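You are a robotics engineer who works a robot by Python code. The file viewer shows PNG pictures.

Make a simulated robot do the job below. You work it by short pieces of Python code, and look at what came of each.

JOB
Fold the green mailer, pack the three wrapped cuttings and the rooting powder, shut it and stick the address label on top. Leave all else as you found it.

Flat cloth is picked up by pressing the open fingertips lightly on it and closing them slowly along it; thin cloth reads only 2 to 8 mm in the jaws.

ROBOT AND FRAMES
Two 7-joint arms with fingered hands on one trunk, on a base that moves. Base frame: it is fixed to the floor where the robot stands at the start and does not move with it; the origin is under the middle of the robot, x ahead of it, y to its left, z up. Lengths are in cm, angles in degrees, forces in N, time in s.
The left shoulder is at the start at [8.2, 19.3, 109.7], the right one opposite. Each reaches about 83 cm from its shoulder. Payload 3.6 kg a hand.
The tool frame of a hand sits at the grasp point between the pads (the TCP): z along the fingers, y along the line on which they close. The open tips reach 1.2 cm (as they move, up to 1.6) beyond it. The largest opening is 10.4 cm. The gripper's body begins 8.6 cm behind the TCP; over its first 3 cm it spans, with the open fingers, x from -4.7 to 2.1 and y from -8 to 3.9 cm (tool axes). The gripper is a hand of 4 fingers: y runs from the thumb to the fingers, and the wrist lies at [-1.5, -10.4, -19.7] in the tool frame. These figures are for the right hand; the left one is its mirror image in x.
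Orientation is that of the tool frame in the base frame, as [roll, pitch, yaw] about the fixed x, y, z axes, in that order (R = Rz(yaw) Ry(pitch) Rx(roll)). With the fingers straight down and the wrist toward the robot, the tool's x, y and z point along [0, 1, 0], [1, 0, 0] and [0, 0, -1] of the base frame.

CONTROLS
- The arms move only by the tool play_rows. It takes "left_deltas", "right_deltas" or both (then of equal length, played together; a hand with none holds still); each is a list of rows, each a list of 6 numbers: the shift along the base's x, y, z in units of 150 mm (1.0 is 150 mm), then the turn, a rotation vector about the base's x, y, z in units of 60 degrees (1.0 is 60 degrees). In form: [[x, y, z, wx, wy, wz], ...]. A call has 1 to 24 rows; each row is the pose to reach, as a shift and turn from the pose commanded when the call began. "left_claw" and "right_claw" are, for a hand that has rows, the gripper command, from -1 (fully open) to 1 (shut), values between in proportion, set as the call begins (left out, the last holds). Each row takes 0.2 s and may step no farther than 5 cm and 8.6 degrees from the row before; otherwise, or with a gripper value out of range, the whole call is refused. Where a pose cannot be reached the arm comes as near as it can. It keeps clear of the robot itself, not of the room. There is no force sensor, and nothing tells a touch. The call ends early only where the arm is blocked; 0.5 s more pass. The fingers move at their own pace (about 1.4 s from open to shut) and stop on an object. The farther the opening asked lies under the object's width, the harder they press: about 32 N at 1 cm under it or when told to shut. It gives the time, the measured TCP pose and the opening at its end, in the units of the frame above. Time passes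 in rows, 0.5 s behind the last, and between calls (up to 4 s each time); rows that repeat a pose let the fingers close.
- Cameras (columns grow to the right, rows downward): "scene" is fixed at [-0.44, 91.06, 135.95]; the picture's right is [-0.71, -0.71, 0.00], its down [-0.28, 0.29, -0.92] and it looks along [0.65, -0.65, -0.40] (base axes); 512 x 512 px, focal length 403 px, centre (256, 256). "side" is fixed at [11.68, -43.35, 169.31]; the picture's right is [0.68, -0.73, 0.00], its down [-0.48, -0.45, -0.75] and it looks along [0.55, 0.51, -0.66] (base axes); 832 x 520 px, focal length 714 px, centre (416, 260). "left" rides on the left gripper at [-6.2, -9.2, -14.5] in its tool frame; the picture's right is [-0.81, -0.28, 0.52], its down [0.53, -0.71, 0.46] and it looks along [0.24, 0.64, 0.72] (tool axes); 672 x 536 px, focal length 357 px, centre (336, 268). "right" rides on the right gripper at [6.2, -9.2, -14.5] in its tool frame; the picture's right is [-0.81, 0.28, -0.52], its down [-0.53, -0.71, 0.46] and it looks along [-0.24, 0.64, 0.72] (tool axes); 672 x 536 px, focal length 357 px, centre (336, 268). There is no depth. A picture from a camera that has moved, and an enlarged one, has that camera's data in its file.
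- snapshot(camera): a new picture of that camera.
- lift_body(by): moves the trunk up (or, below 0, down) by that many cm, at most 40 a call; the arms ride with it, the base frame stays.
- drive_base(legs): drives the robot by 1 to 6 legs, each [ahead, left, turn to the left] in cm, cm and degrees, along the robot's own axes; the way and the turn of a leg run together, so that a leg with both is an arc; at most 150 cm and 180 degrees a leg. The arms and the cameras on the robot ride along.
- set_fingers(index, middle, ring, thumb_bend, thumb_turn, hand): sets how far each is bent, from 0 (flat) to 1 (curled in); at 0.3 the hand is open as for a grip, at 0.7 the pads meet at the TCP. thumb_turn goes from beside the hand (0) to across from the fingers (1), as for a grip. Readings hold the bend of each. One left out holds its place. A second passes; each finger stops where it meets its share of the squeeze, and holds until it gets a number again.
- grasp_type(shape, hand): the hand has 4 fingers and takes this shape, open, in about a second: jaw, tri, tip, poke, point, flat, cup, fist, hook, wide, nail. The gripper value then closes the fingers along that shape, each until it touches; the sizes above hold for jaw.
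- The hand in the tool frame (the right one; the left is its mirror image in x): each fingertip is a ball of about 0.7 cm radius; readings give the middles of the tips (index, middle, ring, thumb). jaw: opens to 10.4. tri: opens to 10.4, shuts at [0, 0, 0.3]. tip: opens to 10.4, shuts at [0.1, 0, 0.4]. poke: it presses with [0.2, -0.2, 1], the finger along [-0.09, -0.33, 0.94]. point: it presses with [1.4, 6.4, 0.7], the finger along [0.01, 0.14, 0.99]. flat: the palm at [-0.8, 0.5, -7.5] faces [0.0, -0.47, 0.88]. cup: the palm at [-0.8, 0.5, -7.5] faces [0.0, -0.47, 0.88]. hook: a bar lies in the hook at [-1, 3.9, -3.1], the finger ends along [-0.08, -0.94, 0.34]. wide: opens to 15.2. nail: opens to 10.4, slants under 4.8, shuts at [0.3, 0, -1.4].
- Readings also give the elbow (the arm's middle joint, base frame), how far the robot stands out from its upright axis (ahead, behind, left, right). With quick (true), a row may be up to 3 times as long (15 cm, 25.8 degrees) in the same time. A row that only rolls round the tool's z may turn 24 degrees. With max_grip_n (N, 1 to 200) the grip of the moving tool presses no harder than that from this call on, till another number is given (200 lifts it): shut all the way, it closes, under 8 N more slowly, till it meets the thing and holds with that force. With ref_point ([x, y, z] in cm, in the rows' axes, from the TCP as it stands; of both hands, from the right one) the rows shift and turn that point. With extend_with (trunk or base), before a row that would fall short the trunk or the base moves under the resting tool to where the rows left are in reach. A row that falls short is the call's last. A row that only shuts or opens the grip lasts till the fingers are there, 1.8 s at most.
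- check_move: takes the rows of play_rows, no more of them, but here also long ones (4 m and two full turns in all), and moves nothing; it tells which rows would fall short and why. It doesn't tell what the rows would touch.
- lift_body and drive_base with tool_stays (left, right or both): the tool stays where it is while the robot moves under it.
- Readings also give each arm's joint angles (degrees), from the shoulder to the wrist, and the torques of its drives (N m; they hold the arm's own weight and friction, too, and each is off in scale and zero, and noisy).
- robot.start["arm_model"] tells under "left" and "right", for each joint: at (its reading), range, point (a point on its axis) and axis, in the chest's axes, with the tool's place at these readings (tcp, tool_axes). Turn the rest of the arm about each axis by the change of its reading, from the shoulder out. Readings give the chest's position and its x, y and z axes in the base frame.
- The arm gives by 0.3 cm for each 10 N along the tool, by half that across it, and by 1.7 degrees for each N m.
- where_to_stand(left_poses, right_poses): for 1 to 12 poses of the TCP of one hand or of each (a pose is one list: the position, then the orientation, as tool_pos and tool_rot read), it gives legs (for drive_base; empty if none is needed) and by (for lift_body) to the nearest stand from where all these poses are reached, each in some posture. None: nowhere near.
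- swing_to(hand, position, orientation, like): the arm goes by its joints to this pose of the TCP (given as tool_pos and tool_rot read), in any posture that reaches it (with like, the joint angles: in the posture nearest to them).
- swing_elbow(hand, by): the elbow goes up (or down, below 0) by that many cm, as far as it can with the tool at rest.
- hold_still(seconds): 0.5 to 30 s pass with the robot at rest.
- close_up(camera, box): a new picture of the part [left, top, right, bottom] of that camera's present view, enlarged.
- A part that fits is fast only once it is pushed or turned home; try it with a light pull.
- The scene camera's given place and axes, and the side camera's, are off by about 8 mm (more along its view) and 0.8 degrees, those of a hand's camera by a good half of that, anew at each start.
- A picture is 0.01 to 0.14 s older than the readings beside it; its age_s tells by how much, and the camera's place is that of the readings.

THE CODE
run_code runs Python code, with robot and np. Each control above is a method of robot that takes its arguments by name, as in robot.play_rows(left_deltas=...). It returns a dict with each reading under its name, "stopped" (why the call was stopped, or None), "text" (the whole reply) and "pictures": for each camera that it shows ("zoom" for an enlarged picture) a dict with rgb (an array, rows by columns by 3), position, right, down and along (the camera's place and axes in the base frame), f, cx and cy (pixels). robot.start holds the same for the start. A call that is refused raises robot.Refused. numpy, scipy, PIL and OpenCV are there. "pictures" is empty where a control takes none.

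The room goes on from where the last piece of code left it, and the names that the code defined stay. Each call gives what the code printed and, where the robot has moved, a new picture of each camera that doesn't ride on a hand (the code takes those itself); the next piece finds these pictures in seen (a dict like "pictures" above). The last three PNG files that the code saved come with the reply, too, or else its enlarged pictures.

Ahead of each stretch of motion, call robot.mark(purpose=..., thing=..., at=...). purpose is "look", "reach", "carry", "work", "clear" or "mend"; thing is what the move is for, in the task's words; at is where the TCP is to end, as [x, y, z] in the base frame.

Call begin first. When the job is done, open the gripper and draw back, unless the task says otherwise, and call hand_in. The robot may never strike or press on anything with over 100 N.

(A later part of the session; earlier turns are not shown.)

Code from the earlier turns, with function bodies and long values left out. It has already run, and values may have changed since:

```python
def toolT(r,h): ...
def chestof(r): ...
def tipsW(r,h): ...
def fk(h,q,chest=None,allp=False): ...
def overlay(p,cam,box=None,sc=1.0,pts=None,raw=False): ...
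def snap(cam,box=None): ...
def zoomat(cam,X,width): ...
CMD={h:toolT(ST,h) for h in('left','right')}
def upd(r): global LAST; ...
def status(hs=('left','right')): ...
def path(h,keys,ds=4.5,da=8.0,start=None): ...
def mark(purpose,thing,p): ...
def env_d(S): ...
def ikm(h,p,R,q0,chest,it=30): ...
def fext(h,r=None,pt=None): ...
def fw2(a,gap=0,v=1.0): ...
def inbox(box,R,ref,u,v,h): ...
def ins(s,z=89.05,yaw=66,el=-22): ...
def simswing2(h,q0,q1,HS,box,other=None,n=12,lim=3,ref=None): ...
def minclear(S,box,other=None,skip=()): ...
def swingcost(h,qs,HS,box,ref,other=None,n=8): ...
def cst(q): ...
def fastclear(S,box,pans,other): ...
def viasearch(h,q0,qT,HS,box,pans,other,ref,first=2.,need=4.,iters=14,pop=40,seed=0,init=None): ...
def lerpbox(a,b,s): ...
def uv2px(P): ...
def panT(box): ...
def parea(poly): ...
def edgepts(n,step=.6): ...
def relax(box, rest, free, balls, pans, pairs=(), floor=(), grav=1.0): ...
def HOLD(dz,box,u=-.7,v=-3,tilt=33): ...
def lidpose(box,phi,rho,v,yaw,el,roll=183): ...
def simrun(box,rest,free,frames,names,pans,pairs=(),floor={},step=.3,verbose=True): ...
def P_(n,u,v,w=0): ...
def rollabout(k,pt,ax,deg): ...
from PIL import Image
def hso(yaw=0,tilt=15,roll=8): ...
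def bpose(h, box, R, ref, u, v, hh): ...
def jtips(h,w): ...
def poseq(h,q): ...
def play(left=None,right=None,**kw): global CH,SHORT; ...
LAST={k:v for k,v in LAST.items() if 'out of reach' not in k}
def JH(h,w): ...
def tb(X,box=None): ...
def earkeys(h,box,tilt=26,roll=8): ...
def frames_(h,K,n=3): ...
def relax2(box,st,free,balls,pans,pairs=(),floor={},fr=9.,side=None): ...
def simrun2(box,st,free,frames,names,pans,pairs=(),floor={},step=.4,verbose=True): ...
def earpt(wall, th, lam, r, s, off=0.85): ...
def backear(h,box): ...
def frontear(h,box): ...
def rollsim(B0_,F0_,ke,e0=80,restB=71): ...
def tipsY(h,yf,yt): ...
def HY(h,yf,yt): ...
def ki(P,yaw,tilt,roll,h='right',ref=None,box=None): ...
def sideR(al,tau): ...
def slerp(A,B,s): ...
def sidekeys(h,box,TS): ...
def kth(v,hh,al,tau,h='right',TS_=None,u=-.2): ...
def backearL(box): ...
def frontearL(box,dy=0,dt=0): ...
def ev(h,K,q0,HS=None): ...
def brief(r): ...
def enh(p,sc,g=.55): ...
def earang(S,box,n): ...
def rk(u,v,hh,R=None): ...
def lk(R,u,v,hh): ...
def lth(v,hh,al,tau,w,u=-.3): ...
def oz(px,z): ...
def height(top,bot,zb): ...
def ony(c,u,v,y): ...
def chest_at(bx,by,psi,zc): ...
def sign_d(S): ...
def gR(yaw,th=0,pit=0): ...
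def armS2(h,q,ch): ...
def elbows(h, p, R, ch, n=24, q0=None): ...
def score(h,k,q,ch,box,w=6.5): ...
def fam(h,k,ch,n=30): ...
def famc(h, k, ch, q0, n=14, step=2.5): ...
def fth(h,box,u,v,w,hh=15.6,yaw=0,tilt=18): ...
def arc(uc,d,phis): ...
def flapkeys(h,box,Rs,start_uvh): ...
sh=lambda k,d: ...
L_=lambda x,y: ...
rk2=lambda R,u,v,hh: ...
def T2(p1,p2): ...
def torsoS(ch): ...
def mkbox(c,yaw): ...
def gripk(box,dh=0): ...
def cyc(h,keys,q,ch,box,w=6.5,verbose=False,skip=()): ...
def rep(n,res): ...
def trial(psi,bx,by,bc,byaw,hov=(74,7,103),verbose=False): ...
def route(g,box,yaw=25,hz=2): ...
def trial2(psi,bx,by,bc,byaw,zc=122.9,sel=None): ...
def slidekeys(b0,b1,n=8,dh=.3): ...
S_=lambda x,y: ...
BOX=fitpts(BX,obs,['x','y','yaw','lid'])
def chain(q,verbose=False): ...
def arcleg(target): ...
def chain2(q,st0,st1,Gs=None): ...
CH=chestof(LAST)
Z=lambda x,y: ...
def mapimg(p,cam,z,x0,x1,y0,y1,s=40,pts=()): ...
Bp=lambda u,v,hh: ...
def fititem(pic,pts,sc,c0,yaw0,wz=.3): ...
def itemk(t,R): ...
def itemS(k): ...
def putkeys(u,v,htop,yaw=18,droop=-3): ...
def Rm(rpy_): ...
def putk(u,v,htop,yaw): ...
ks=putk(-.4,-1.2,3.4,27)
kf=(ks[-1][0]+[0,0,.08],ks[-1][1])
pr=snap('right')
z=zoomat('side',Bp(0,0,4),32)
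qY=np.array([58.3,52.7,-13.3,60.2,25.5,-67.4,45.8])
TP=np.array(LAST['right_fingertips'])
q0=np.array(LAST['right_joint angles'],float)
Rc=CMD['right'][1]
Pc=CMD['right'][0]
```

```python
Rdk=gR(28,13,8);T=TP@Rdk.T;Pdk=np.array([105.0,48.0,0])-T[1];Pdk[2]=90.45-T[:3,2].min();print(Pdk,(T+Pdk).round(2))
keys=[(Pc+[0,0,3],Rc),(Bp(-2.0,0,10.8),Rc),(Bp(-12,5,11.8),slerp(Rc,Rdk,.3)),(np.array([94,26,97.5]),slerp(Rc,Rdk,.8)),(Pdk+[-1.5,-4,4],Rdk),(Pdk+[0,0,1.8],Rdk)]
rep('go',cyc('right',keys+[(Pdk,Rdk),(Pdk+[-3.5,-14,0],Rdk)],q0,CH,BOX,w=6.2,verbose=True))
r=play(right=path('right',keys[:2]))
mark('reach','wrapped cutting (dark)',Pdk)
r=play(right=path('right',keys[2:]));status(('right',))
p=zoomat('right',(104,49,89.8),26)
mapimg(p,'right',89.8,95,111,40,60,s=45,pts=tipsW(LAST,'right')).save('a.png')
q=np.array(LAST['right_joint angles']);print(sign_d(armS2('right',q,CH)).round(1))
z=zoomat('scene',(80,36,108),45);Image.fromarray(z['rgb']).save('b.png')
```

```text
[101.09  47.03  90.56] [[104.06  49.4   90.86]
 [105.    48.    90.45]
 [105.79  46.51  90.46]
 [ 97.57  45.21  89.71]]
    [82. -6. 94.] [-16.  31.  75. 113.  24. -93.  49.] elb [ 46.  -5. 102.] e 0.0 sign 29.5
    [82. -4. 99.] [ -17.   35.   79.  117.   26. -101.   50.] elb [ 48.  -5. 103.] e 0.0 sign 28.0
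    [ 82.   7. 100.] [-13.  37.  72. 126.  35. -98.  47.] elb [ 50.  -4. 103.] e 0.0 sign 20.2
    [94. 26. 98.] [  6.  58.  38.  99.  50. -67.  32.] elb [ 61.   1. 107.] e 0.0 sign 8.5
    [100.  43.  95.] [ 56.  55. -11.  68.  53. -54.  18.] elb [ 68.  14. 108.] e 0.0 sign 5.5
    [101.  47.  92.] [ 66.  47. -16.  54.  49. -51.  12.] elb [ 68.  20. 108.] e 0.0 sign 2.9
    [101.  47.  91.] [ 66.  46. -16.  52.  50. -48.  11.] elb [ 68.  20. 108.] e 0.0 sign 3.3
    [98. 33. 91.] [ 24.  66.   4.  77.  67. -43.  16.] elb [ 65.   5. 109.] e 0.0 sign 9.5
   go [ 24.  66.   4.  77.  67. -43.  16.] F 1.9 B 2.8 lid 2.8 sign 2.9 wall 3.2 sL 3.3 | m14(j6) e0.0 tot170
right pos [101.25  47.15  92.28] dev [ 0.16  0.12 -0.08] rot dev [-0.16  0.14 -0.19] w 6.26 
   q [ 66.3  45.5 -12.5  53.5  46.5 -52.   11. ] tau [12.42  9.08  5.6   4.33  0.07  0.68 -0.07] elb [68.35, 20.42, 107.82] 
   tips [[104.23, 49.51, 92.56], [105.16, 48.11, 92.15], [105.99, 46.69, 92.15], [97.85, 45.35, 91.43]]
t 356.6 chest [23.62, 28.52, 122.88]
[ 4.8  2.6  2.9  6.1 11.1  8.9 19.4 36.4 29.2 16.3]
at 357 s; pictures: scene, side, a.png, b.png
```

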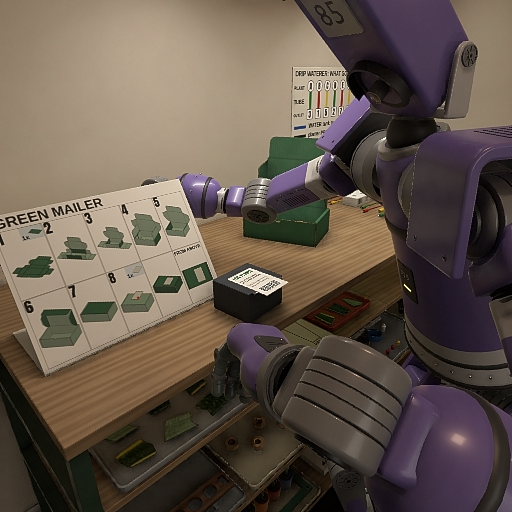

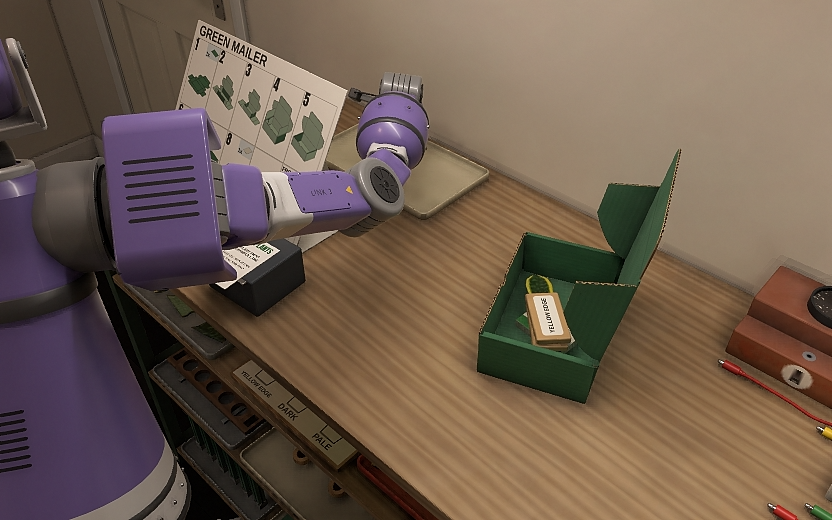

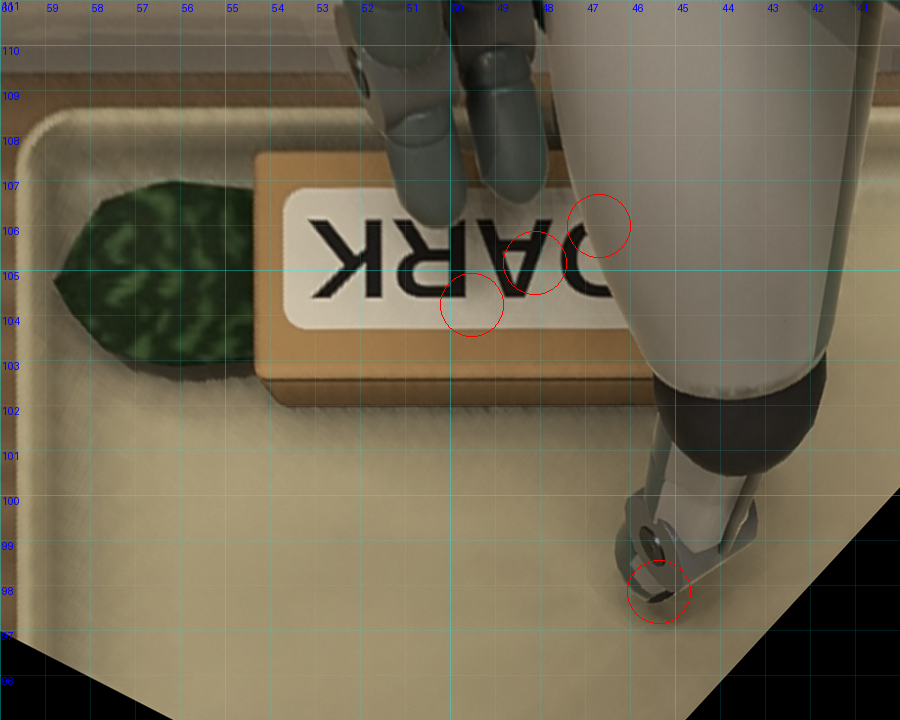

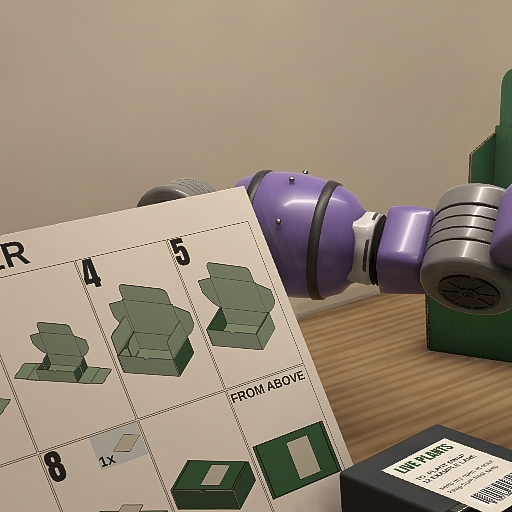

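```python
mark('work','wrapped cutting (dark): slide it off the rim',Pdk+[-3.5,-14,0])
k=(Pdk+[-.1,0,-.08],Rdk)
r=play(right=path('right',[(k[0]+[0,0,.6],Rdk,1),(*k,2)]));status(('right',));print(fext('right'))
pr=zoomat('right',(104,48,89.8),18);overlay(pr,'right',sc=1.3,pts=tipsW(LAST,'right')).save('a.png')
```

```text
right pos [101.03  47.02  90.63] dev [ 0.04 -0.01  0.15] rot dev [-0.06 -0.25 -0.28] w 6.3 
   q [ 64.6  44.9 -12.2  52.7  46.5 -49.5  10.4] tau [10.06  8.89  4.71  3.38  0.17  0.25 -0.13] elb [68.26, 20.17, 106.92] 
   tips [[104.01, 49.38, 90.93], [104.91, 47.87, 90.68], [105.66, 46.48, 90.57], [97.63, 45.22, 89.75]]
t 357.4 chest [23.59, 28.48, 122.85]
(array([-1.89, -0.87,  8.18]), array([-1.46,  0.41,  1.88, -0.27,  0.42,  0.18, -0.05]))
at 357 s; pictures: scene, side, a.png
```

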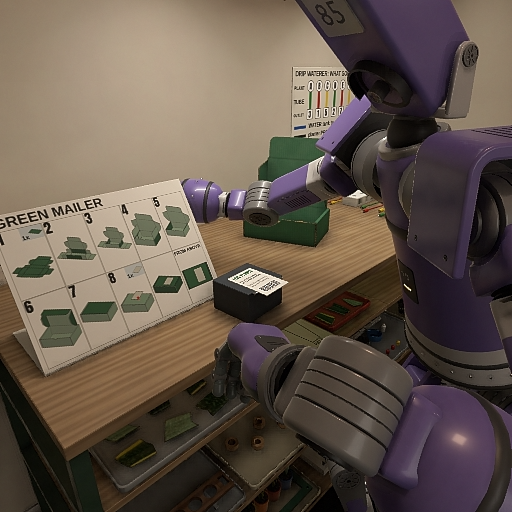

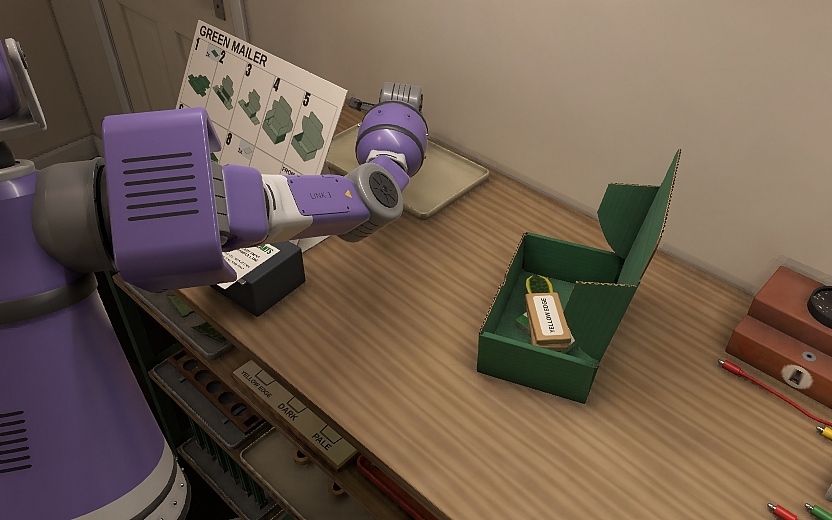

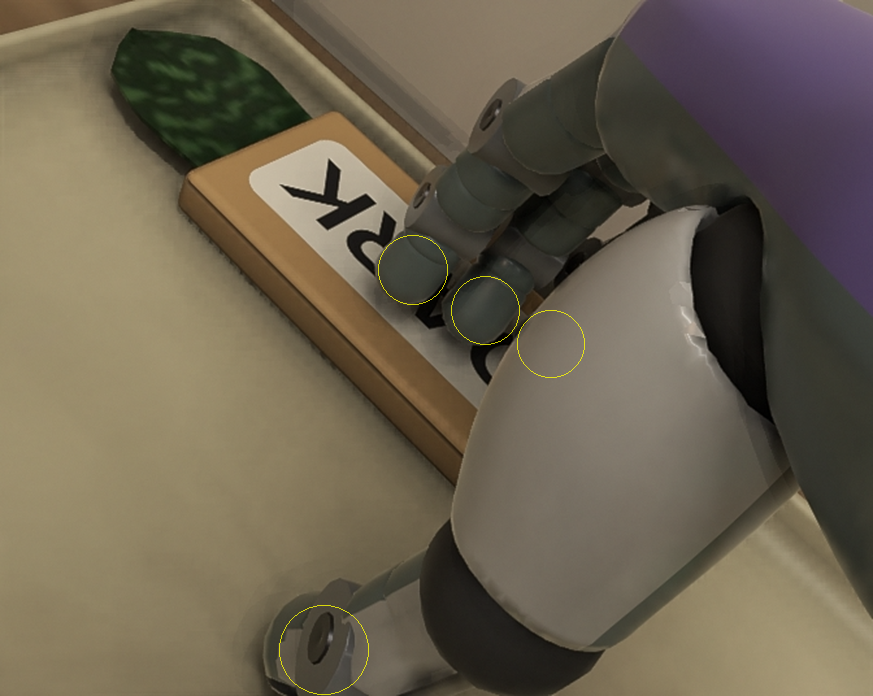

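```python
k1=(k[0]+[-1.5,-2.0,0],Rdk)
r=play(right=path('right',[(*k1,3)]));status(('right',));print(fext('right'))
pr=zoomat('right',(103,47,89.8),26);mapimg(pr,'right',89.8,95,111,40,60,s=45,pts=tipsW(LAST,'right')).save('a.png')
```

```text
right pos [99.63 45.   90.64] dev [ 0.14 -0.03  0.16] rot dev [ 0.09 -0.5  -0.15] w 6.39 
   q [ 56.6  48.2  -9.4  62.2  47.2 -50.6  14.9] tau [ 8.95  9.95  4.75  2.53  0.08 -0.18 -0.12] elb [67.16, 16.78, 106.0] 
   tips [[102.6, 47.36, 90.96], [103.62, 46.08, 90.54], [104.34, 44.55, 90.67], [96.24, 43.2, 89.74]]
t 358.5 chest [23.62, 28.5, 122.84]
(array([-0.58,  0.42,  8.39]), array([-0.79,  0.16,  1.48, -0.57,  0.36,  0.12,  0.  ]))
at 358 s; pictures: scene, side, a.png
```

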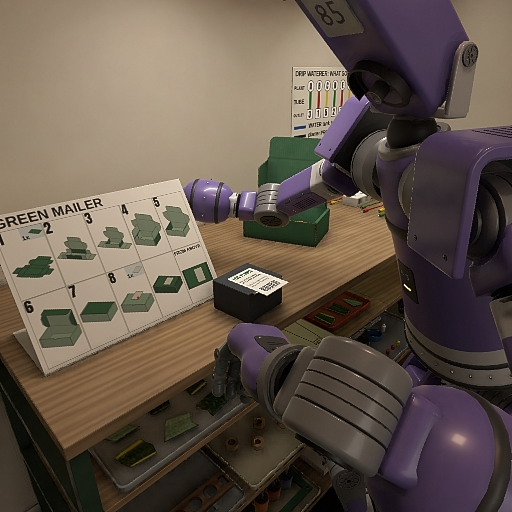

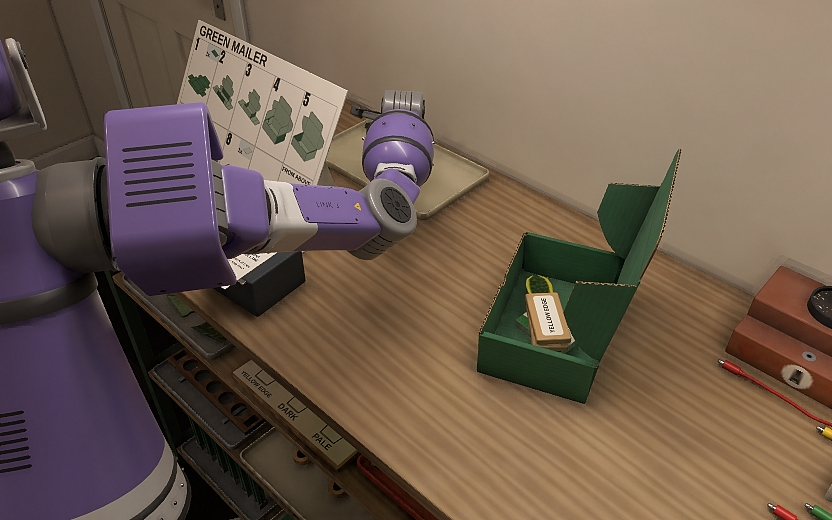

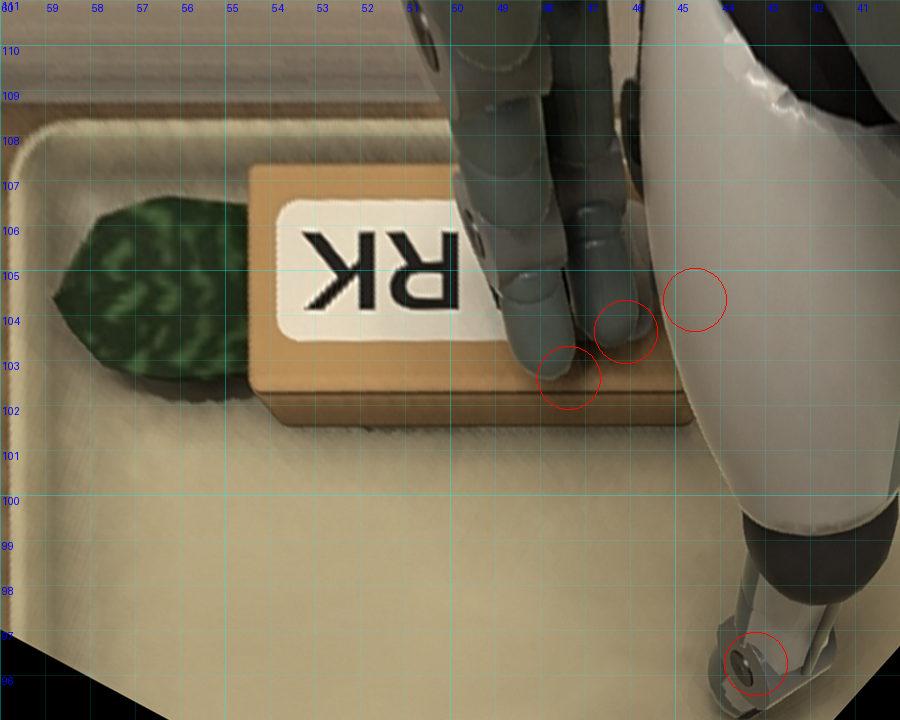

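```python
print(LAST['robot x, y, heading'],CH)
t_,R_,P_,A_=fk('right',LAST['right_joint angles'],CH,True);print(P_.round(1))
print([j['range'] for j in robot.start['arm_model']['right']['joints']] if 'joints' in robot.start['arm_model']['right'] else robot.start['arm_model']['right'])
```

```text
[21.43, 25.4, 54.2] (array([ 23.62,  28.5 , 122.84]), array([[ 0.53, -0.81,  0.23],
       [ 0.75,  0.58,  0.32],
       [-0.39, -0.  ,  0.92]]))
[[ 34.8  22.8 122.1]
 [ 40.4  18.8 122.1]
 [ 48.   17.6 116.9]
 [ 67.2  16.9 106. ]
 [ 75.8  21.4 105.2]
 [ 90.7  33.8 107.8]
 [ 93.7  36.5 104. ]]
{'at': [101.86, 96.91, -34.7, 124.36, -86.55, 84.69, -149.65], 'range': [[-66.0, 170.0], [-23.0, 147.0], [-147.0, 147.0], [2.0, 144.0], [-164.0, 164.0], [-115.0, 115.0], [-172.0, 172.0]], 'point': [[2.0, -12.46, 0.0], [2.0, -19.26, 0.0], [0.9, -28.55, -0.23], [-0.55, -50.43, 1.91], [3.33, -48.3, 10.5], [10.84, -38.43, 25.66], [16.0, -38.43, 23.76]], 'axis': [[0.0, -1.0, 0.0], [0.2055, 0.0, -0.9787], [-0.1177, -0.9927, -0.0247], [-0.9157, 0.0989, 0.3894], [0.3835, 0.5037, 0.7741], [-0.1744, 0.8626, -0.4748], [0.9385, -0.0003, -0.3453]], 'slides': [False, False, False, False, False, False, False], 'tcp': [30.31, -36.94, 14.74], 'tool_axes': [[0.0, 1.0, -0.0008], [0.8406, 0.0004, 0.5417], [0.5417, -0.0007, -0.8406]]}
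at 358 s; pictures: none, as the robot has not moved
```

```python
q0=np.array(LAST['right_joint angles'],float)
def best(k,ch,q=q0):
    qs=famc('right',k,ch,q)
    if not qs:return 'unreach'
    qn=ikm('right',*k,q,ch,80)[0]
    def sc(q): 
        D=env_d(armS2('right',q,ch));return min(D['sign'].min(),D['disp'].min(),D['label'].min(),D['table'].min())
    qb=max(qs,key=sc);return 'near %.1f best %.1f elbz %.0f->%.0f q%s'%(sc(qn),sc(qb),fk('right',qn,ch,True)[2][3][2],fk('right',qb,ch,True)[2][3][2],qb.round(0))
for zc in(123,117,111):
  ch=chest_at(21.43,25.4,54.2,zc);print('zc',zc)
  for nm,k in (('hook',(np.array([104.1,48.5,90.3]),gR(8,6,8))),('hook28',(np.array([103.2,49.5,90.3]),gR(28,13,8))),('grasp',(np.array([102,48.5,89.8]),gR(5,4,2))),('grasp15',(np.array([101.5,48.5,89.8]),gR(15,4,2))),('grasp25',(np.array([101.5,48.5,89.8]),gR(25,4,2)))):
    print('  ',nm,best(k,ch))
```

```text
zc 123
   hook near -2.3 best -1.9 elbz 109->113 q[ 86.  44. -56.  39.  38. -46.  52.]
   hook28 near 0.7 best 1.4 elbz 110->113 q[ 87.  47. -61.  32.  81. -34.   7.]
   grasp near -3.0 best -2.9 elbz 110->112 q[ 84.  41. -48.  39.  34. -56.  50.]
   grasp15 near -2.3 best -1.7 elbz 109->113 q[ 86.  46. -57.  43.  47. -50.  42.]
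   grasp25 near -1.2 best -0.6 elbz 110->113 q[ 86.  47. -58.  40.  58. -46.  25.]
zc 117
   hook near -0.2 best 0.2 elbz 104->107 q[ 88.  49. -45.  53.  34. -59.  50.]
   hook28 near 2.9 best 3.6 elbz 104->108 q[ 90.  55. -51.  49.  68. -44.  18.]
   grasp near -1.0 best -0.8 elbz 104->106 q[ 87.  46. -37.  53.  30. -68.  48.]
   grasp15 near -0.3 best 0.1 elbz 104->107 q[ 89.  51. -46.  56.  43. -62.  41.]
   grasp25 near 0.8 best 1.3 elbz 104->109 q[ 93.  54. -56.  54.  56. -55.  30.]
zc 111
   hook near 1.5 best 1.7 elbz 99->102 q[ 93.  51. -35.  61.  31. -69.  46.]
   hook28 near 3.7 best 4.9 elbz 99->104 q[ 98.  59. -50.  57.  66. -52.  23.]
   grasp near 0.7 best 0.8 elbz 100->101 q[ 92.  46. -28.  61.  27. -79.  44.]
   grasp15 near 1.3 best 1.5 elbz 99->103 q[ 97.  55. -45.  63.  44. -71.  41.]
   grasp25 near 2.2 best 2.6 elbz 100->104 q[ 97.  56. -45.  61.  52. -66.  28.]
at 358 s; pictures: none, as the robot has not moved
```

```python
Rhk=gR(11,5,5.5);T=TP@Rhk.T;Phk=np.array([107.9,48.0,90.3])-T[1];print(Phk,(T+Phk).round(2))
mark('mend','wrapped cutting (dark): hook its far edge',Phk)
k=(CMD['right'][0]+[.6,.3,1.5],slerp(Rdk,Rhk,.15))
r=play(right=path('right',[(*k,1)]))
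r=upd(robot.lift_body(by=-12,tool_stays='right'));CH=chestof(LAST);brief(r)
for h in('left','right'):CMD[h]=toolT(LAST,h)
status()
q0=np.array(LAST['right_joint angles'],float)
rep('hook',cyc('right',[(Phk+[0,0,1.3],Rhk),(Phk,Rhk),(Phk+[-4,-3,0],Rhk)],q0,CH,BOX,w=6.3,verbose=True))
```

```text
[103.89  48.3   90.44] [[107.45  49.66  90.48]
 [107.9   48.    90.3 ]
 [108.2   46.36  90.54]
 [ 99.96  47.54  89.76]]
t: 361.6
left_tool_pos: [25.42, 67.47, 91.0]
left_grip_width: 0.0
left_bend: [0.73, 0.71, 0.71, 0.77, 1.0]
left_fingertips: [[-0.49, -0.3, 0.2], [1.07, 0.22, 0.42], [2.84, 0.27, -0.05], [0.05, 0.78, -0.37]]
right_tool_pos: [100.09, 45.27, 92.05]
right_grip_width: 6.22
right_bend: [0.46, 0.46, 0.46, 0.46, 0.99]
right_fingertips: [[0.63, 3.74, 0.38], [-1.15, 3.82, 0.36], [-2.66, 3.91, -0.04], [-0.08, -3.93, 0.31]]
left pos [25.42 67.47 91.  ] dev [0. 0. 0.] rot dev [0. 0. 0.] w 0.0 
   q [ 21.   48.6  27.1 131.2 108.6 -79.  -64.1] tau [ 4.88  8.56  6.37  2.63  0.78  0.46 -0.04] elb [-10.14, 56.26, 90.21] 
   tips [[25.08, 67.23, 90.56], [26.26, 68.29, 91.06], [26.84, 69.72, 92.05], [25.86, 67.07, 91.63]]
right pos [100.09  45.27  92.05] dev [0. 0. 0.] rot dev [0. 0. 0.] w 6.22 
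   q [ 73.4  56.   -8.   75.6  46.7 -70.3  23.7] tau [10.55 10.04  7.47  3.12 -0.03  0.68 -0.11] elb [70.86, 17.42, 98.7] 
   tips [[103.17, 47.5, 92.3], [104.03, 45.98, 91.97], [104.77, 44.6, 92.06], [96.62, 43.6, 91.22]]
t 361.6 chest [25.13, 30.64, 110.98]
    [104.  48.  92.] [ 92.  46. -21.  58.  26. -74.  33.] elb [ 71.  25. 101.] e 0.0 sign 1.2
    [104.  48.  90.] [ 91.  46. -21.  58.  26. -73.  34.] elb [ 71.  25. 100.] e 0.0 sign 1.6
    [100.  45.  90.] [ 78.  53. -16.  78.  30. -80.  41.] elb [71. 20. 98.] e 0.0 sign 1.4
   hook [ 78.  53. -16.  78.  30. -80.  41.] wall 0.9 sign 1.2 disp 3.0 | m35(j6) e0.0 tot43
at 362 s; pictures: scene, side
```

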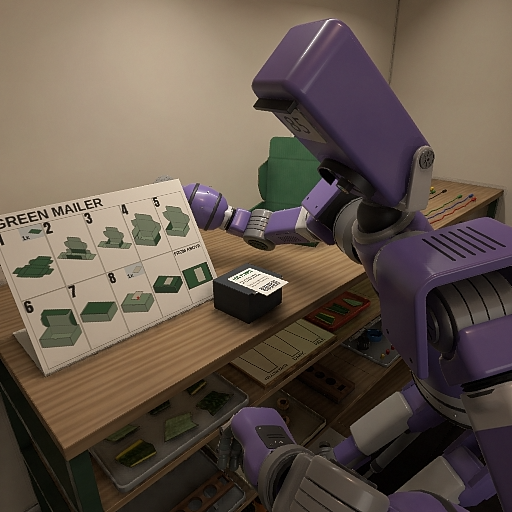

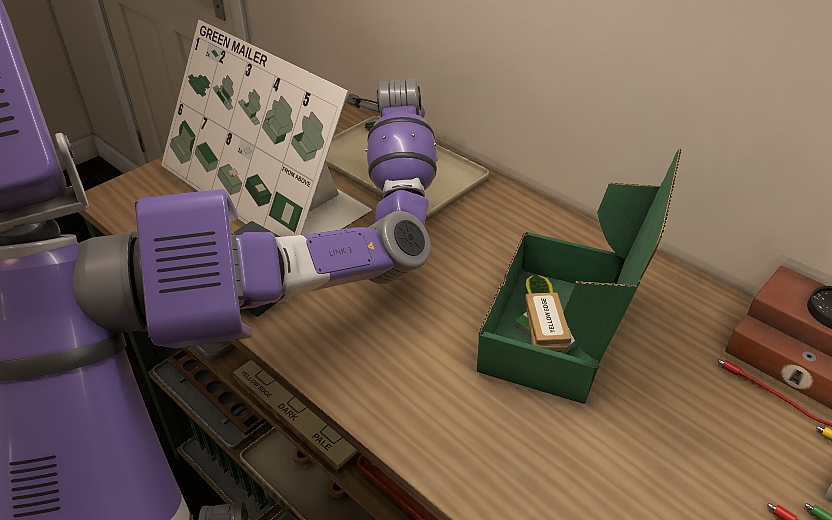

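```python
TP=np.array([[0.63,3.74,0.38],[-1.12,3.84,0.40],[-2.7,3.88,0],[-0.05,-4.0,0.3]])
Rhk=gR(15,7,6);T=TP@Rhk.T;Phk=np.array([107.9,47.8,90.3])-T[1];print(Phk,(T+Phk).round(2))
rep('hook',cyc('right',[(Phk+[0,0,1.1],Rhk),(Phk,Rhk),(Phk+[-4,-3,0],Rhk)],q0,CH,BOX,w=6.3,verbose=True))
r=play(right=path('right',[(Phk+[0,0,1.0],Rhk,3)]));status(('right',));print(fext('right')[0])
q=np.array(LAST['right_joint angles']);print(sign_d(armS2('right',q,CH)).round(1))
pr=zoomat('right',(105,48,89.8),22);mapimg(pr,'right',89.9,97,112,40,60,s=45,pts=tipsW(LAST,'right')).save('a.png')
overlay(pr,'right',sc=1.3,pts=tipsW(LAST,'right')).save('b.png')
```

```text
[103.88  47.82  90.43] [[107.33  49.44  90.52]
 [107.9   47.8   90.3 ]
 [108.34  46.24  90.51]
 [100.07  46.79  89.71]]
    [104.  48.  92.] [ 89.  48. -18.  60.  31. -72.  29.] elb [ 71.  24. 100.] e 0.0 sign 2.2
    [104.  48.  90.] [ 88.  48. -18.  60.  31. -71.  30.] elb [ 71.  24. 100.] e 0.0 sign 2.5
    [100.  45.  90.] [ 75.  55. -13.  79.  35. -76.  37.] elb [71. 18. 98.] e 0.0 sign 2.6
   hook [ 75.  55. -13.  79.  35. -76.  37.] wall 0.7 sign 2.2 disp 3.5 | m39(j6) e0.0 tot37
right pos [103.69  47.82  91.31] dev [-0.19 -0.   -0.12] rot dev [-0.    0.15  0.18] w 6.22 
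   q [ 88.9  47.4 -18.   60.   30.5 -71.8  29. ] tau [13.07  7.63  5.91  3.98 -0.2   0.64 -0.05] elb [71.3, 23.83, 100.38] 
   tips [[107.13, 49.45, 91.39], [107.69, 47.77, 91.2], [108.16, 46.29, 91.42], [99.96, 46.76, 90.59]]
t 362.7 chest [25.13, 30.64, 110.98]
[-3.27 -0.52  5.52]
[ 5.9  3.1  2.3  3.7  6.   4.7 12.4 29.  21.9  9.7]
at 363 s; pictures: scene, side, a.png, b.png
```

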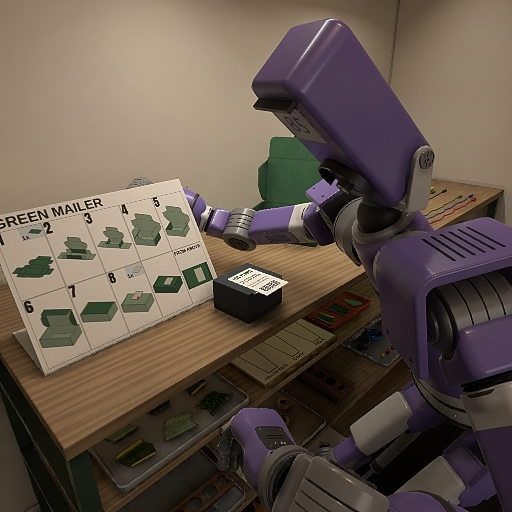

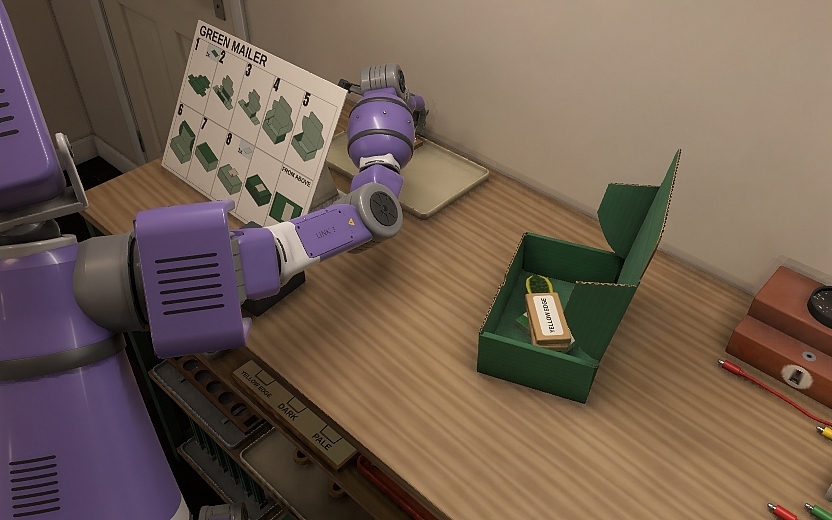

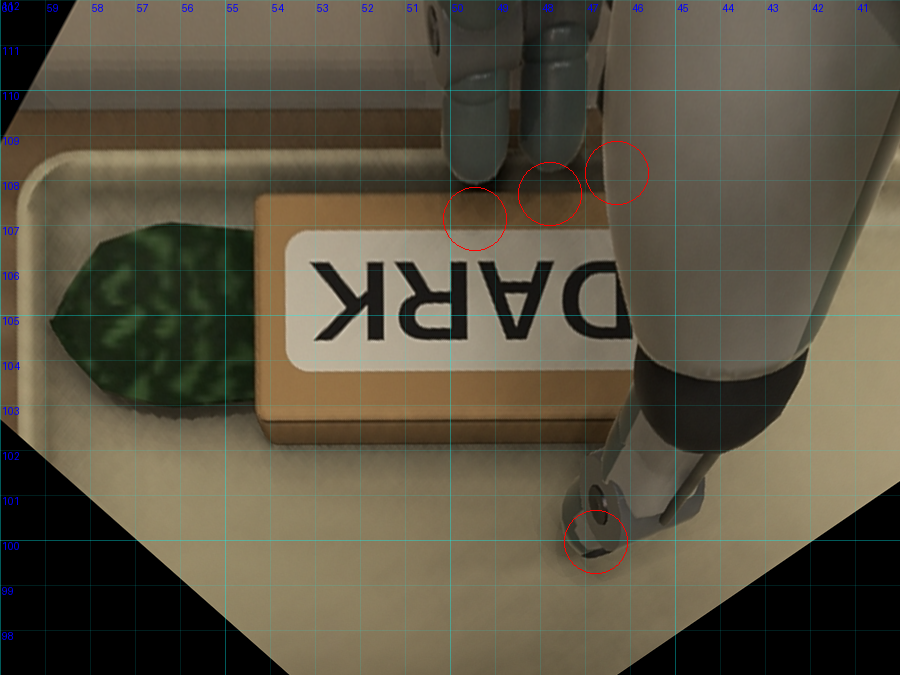

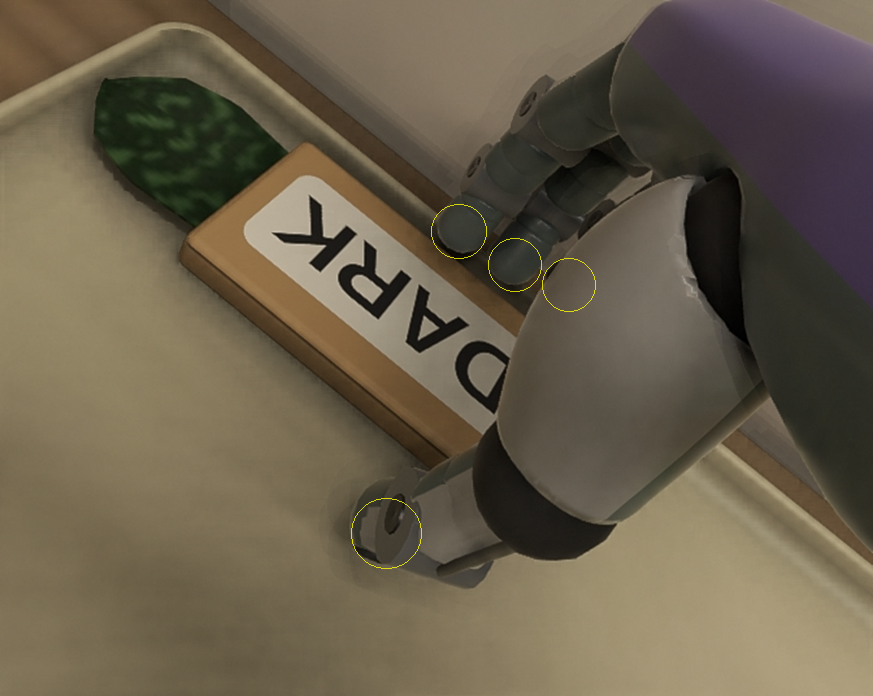

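```python
Rhk2=gR(13,7,5.5);T=TP@Rhk2.T;P2=np.array([108.25,47.8,90.3])-T[1];print((T+P2).round(2))
r=play(right=path('right',[(P2+[0,0,.55],Rhk2,1),(P2,Rhk2,1)]));status(('right',));print(fext('right')[0])
pr=zoomat('right',(107,48,89.8),12);overlay(pr,'right',sc=1.3,pts=tipsW(LAST,'right')).save('b.png')
```

```text
[[107.74  49.46  90.52]
 [108.25  47.8   90.3 ]
 [108.63  46.23  90.51]
 [100.39  47.06  89.78]]
right pos [104.27  47.94  90.56] dev [ 0.03 -0.02  0.1 ] rot dev [-0.15 -0.51  0.07] w 6.23 
   q [ 89.3  46.4 -18.6  58.2  28.3 -70.9  30.9] tau [11.28  6.14  3.95  2.91 -0.09  0.16 -0.06] elb [71.45, 24.46, 100.1] 
   tips [[107.77, 49.44, 90.65], [108.13, 47.67, 90.45], [108.68, 46.25, 90.7], [100.5, 47.02, 89.84]]
t 363.5 chest [25.05, 30.7, 111.08]
[-3.48 -1.21  9.95]
at 363 s; pictures: scene, side, b.png
```

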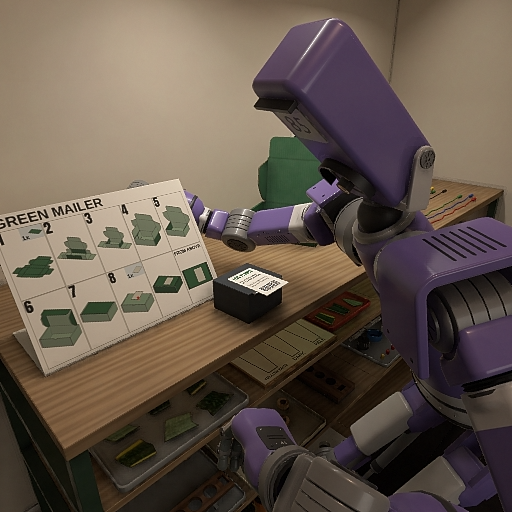

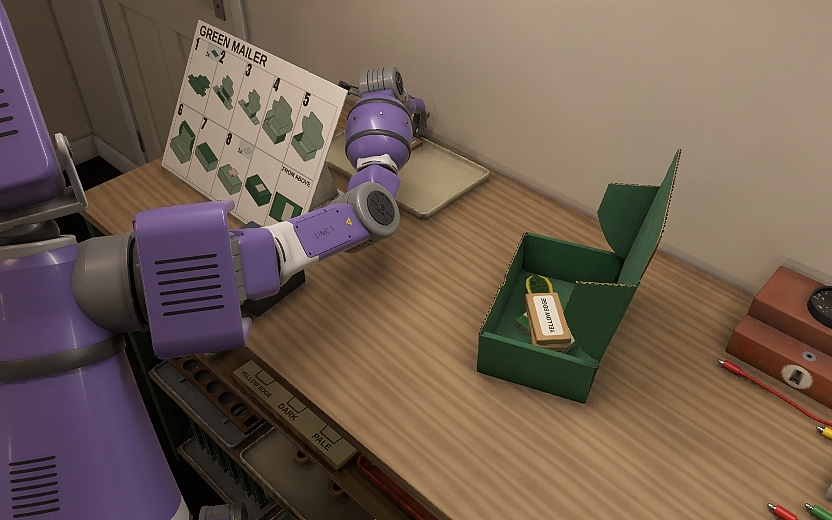

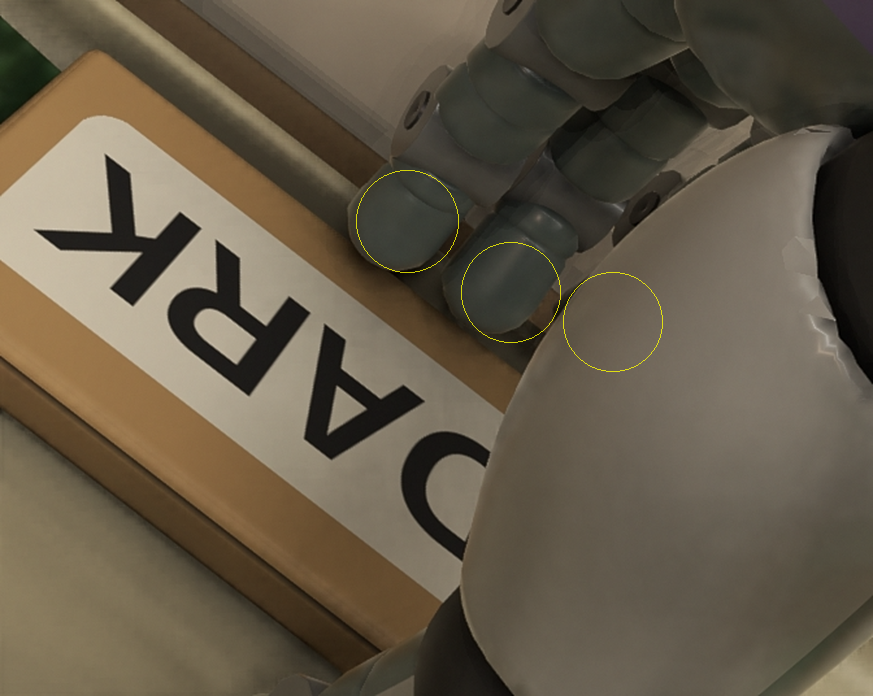

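```python
Rhk3=gR(12,6.5,4);T=TP@Rhk3.T
ks=[(np.array([107.75,47.8,90.2])-T[1],Rhk3,1),(np.array([107.1,47.7,90.1])-T[1],Rhk3,1),(np.array([106.3,47.4,90.05])-T[1],Rhk3,1)]
print((T+ks[-1][0]).round(2))
r=play(right=path('right',ks));status(('right',));print(fext('right')[0])
pr=zoomat('right',(104,48,89.8),22);mapimg(pr,'right',89.9,97,112,40,60,s=45,pts=tipsW(LAST,'right')).save('a.png')
overlay(pr,'right',sc=1.3,pts=tipsW(LAST,'right')).save('b.png')
```

```text
[[105.83  49.07  90.26]
 [106.3   47.4   90.05]
 [106.66  45.83  90.27]
 [ 98.42  46.8   89.72]]
right pos [102.25  47.84  90.57] dev [-0.05  0.2   0.26] rot dev [-0.01 -0.79 -0.24] w 6.54 
   q [ 86.2  47.5 -17.9  64.9  27.9 -75.6  35.1] tau [ 9.95  5.6   3.61  2.14  0.54 -0.43 -0.15] elb [71.3, 23.49, 99.32] 
   tips [[105.79, 49.26, 90.57], [106.69, 47.72, 90.36], [106.55, 46.06, 90.63], [98.45, 47.0, 89.93]]
t 364.6 chest [25.09, 30.71, 111.08]
[-0.18 -0.9  11.59]
at 365 s; pictures: scene, side, a.png, b.png
```

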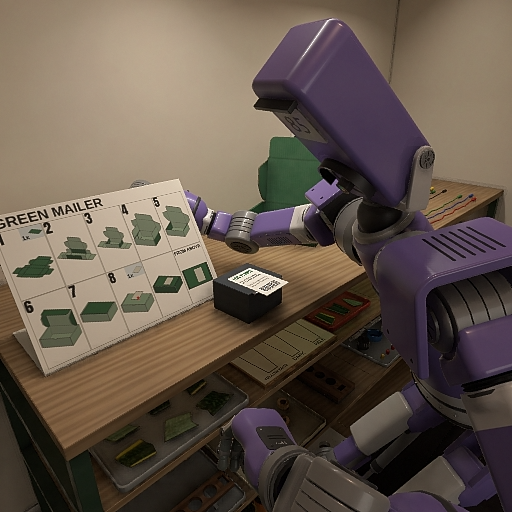

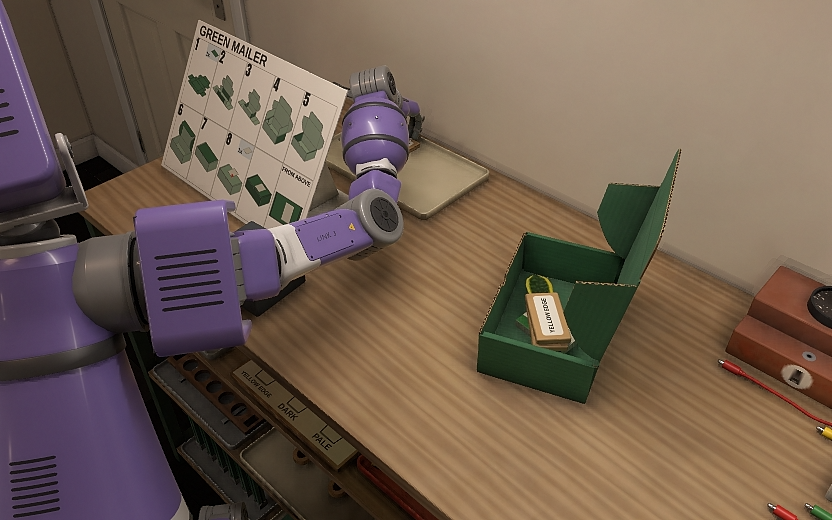

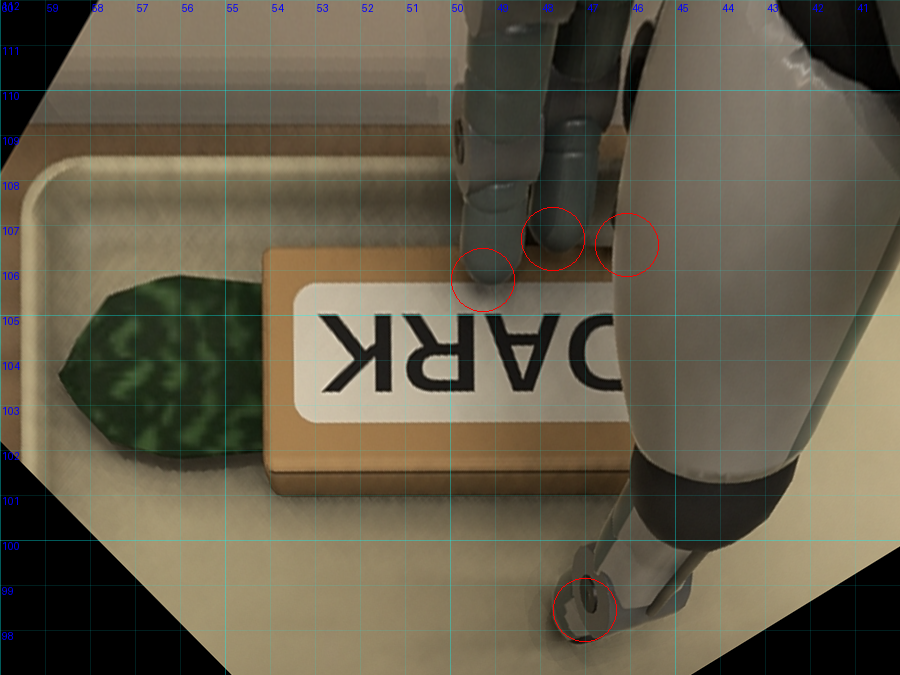

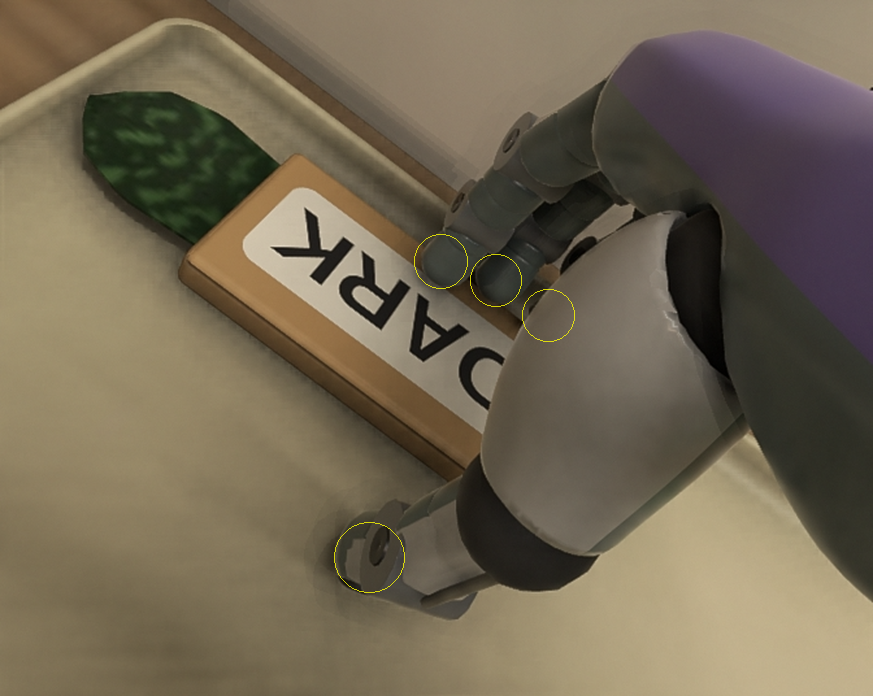

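```python
q0=np.array(LAST['right_joint angles'],float)
for o in((4,4,2),(7,4,2),(7,5,2),(10,4,2)):
  for ym in(46.9,46.3):
    Rg=gR(*o);T=TP@Rg.T
    ks=[(np.array([107.3,ym,90.5])-T[1],Rg),(np.array([107.25,ym,90.0])-T[1],Rg),(np.array([106.0,ym,89.5])-T[1],Rg)]
    rep(str(o)+str(ym),cyc('right',ks,q0,CH,BOX,w=6.3));print('       ',(T+ks[-1][0]).round(2).tolist())
```

```text
(4, 4, 2)46.9 [ 90.  45. -21.  61.  22. -81.  42.] sign 0.8 wall 1.3 disp 2.6 | m34(j6) e0.0 tot15
        [[105.77, 48.63, 89.64], [106.0, 46.9, 89.5], [106.14, 45.3, 89.79], [98.1, 47.41, 89.4]]
   (4, 4, 2)46.3 [ 89.  46. -20.  62.  22. -81.  42.] sign 0.9 wall 1.3 disp 2.8 | m34(j6) e0.0 tot14
        [[105.77, 48.03, 89.64], [106.0, 46.3, 89.5], [106.14, 44.7, 89.79], [98.1, 46.81, 89.4]]
   (7, 4, 2)46.9 [ 89.  46. -20.  62.  24. -80.  39.] sign 1.0 wall 1.3 disp 2.8 | m35(j6) e0.0 tot14
        [[105.68, 48.62, 89.64], [106.0, 46.9, 89.5], [106.23, 45.31, 89.79], [98.09, 47.0, 89.4]]
   (7, 4, 2)46.3 [ 88.  47. -20.  63.  25. -80.  39.] sign 1.2 wall 1.3 disp 3.0 | m35(j6) e0.0 tot13
        [[105.68, 48.02, 89.64], [106.0, 46.3, 89.5], [106.23, 44.71, 89.79], [98.09, 46.4, 89.4]]
   (7, 5, 2)46.9 [ 88.  46. -19.  63.  25. -79.  39.] sign 1.2 wall 1.3 disp 2.9 | m36(j6) e0.0 tot14
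        [[105.68, 48.62, 89.67], [106.0, 46.9, 89.5], [106.23, 45.31, 89.76], [98.09, 46.99, 89.42]]
   (7, 5, 2)46.3 [ 87.  47. -19.  64.  25. -80.  39.] wall 1.3 sign 1.4 disp 3.1 | m35(j6) e0.0 tot13
        [[105.68, 48.02, 89.67], [106.0, 46.3, 89.5], [106.23, 44.71, 89.76], [98.09, 46.39, 89.42]]
   (10, 4, 2)46.9 [ 88.  47. -20.  63.  27. -79.  36.] wall 1.3 sign 1.4 disp 3.1 | m36(j6) e0.0 tot14
        [[105.59, 48.6, 89.64], [106.0, 46.9, 89.5], [106.31, 45.33, 89.79], [98.09, 46.58, 89.4]]
   (10, 4, 2)46.3 [ 87.  47. -19.  64.  27. -79.  35.] wall 1.3 sign 1.6 disp 3.3 | m36(j6) e0.0 tot13
        [[105.59, 48.0, 89.64], [106.0, 46.3, 89.5], [106.31, 44.73, 89.79], [98.09, 45.98, 89.4]]
at 365 s; pictures: none, as the robot has not moved
```

```python
Rg=gR(7,4.5,1.5);T=TP@Rg.T
mark('reach','wrapped cutting (dark)',np.array([105.8,46.9,89.5])-T[1])
ks=[(np.array([106.9,47.2,90.8])-T[1],slerp(Rhk3,Rg,.6),1),(np.array([107.5,46.9,90.5])-T[1],Rg,1),(np.array([107.4,46.9,90.05])-T[1],Rg,1),(np.array([106.7,46.9,89.7])-T[1],Rg,1),(np.array([105.8,46.9,89.52])-T[1],Rg,1)]
r=play(right=path('right',ks));status(('right',));print(fext('right')[0])
q=np.array(LAST['right_joint angles']);print(sign_d(armS2('right',q,CH)).round(1))
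pr=zoomat('right',(103,48,89.8),22);mapimg(pr,'right',89.9,95,110,40,60,s=45,pts=tipsW(LAST,'right')).save('a.png')
overlay(pr,'right',sc=1.3,pts=tipsW(LAST,'right')).save('b.png')
```

```text
right pos [101.86  47.57  89.95] dev [0.01 0.06 0.04] rot dev [-0.1  -0.01  0.18] w 6.13 
   q [ 88.6  45.6 -19.6  62.4  24.6 -80.2  38.6] tau [12.72  5.87  4.91  3.11 -0.01  0.18 -0.16] elb [71.21, 24.87, 99.98] 
   tips [[105.5, 48.69, 89.72], [105.79, 47.0, 89.61], [106.12, 45.33, 89.86], [98.23, 47.11, 89.55]]
t 366.1 chest [25.03, 30.65, 111.08]
[-1.98 -0.69  8.08]
[ 4.5  2.2  1.   2.3  5.1  3.5 12.1 29.1 21.9  9.2]
at 366 s; pictures: scene, side, a.png, b.png
```

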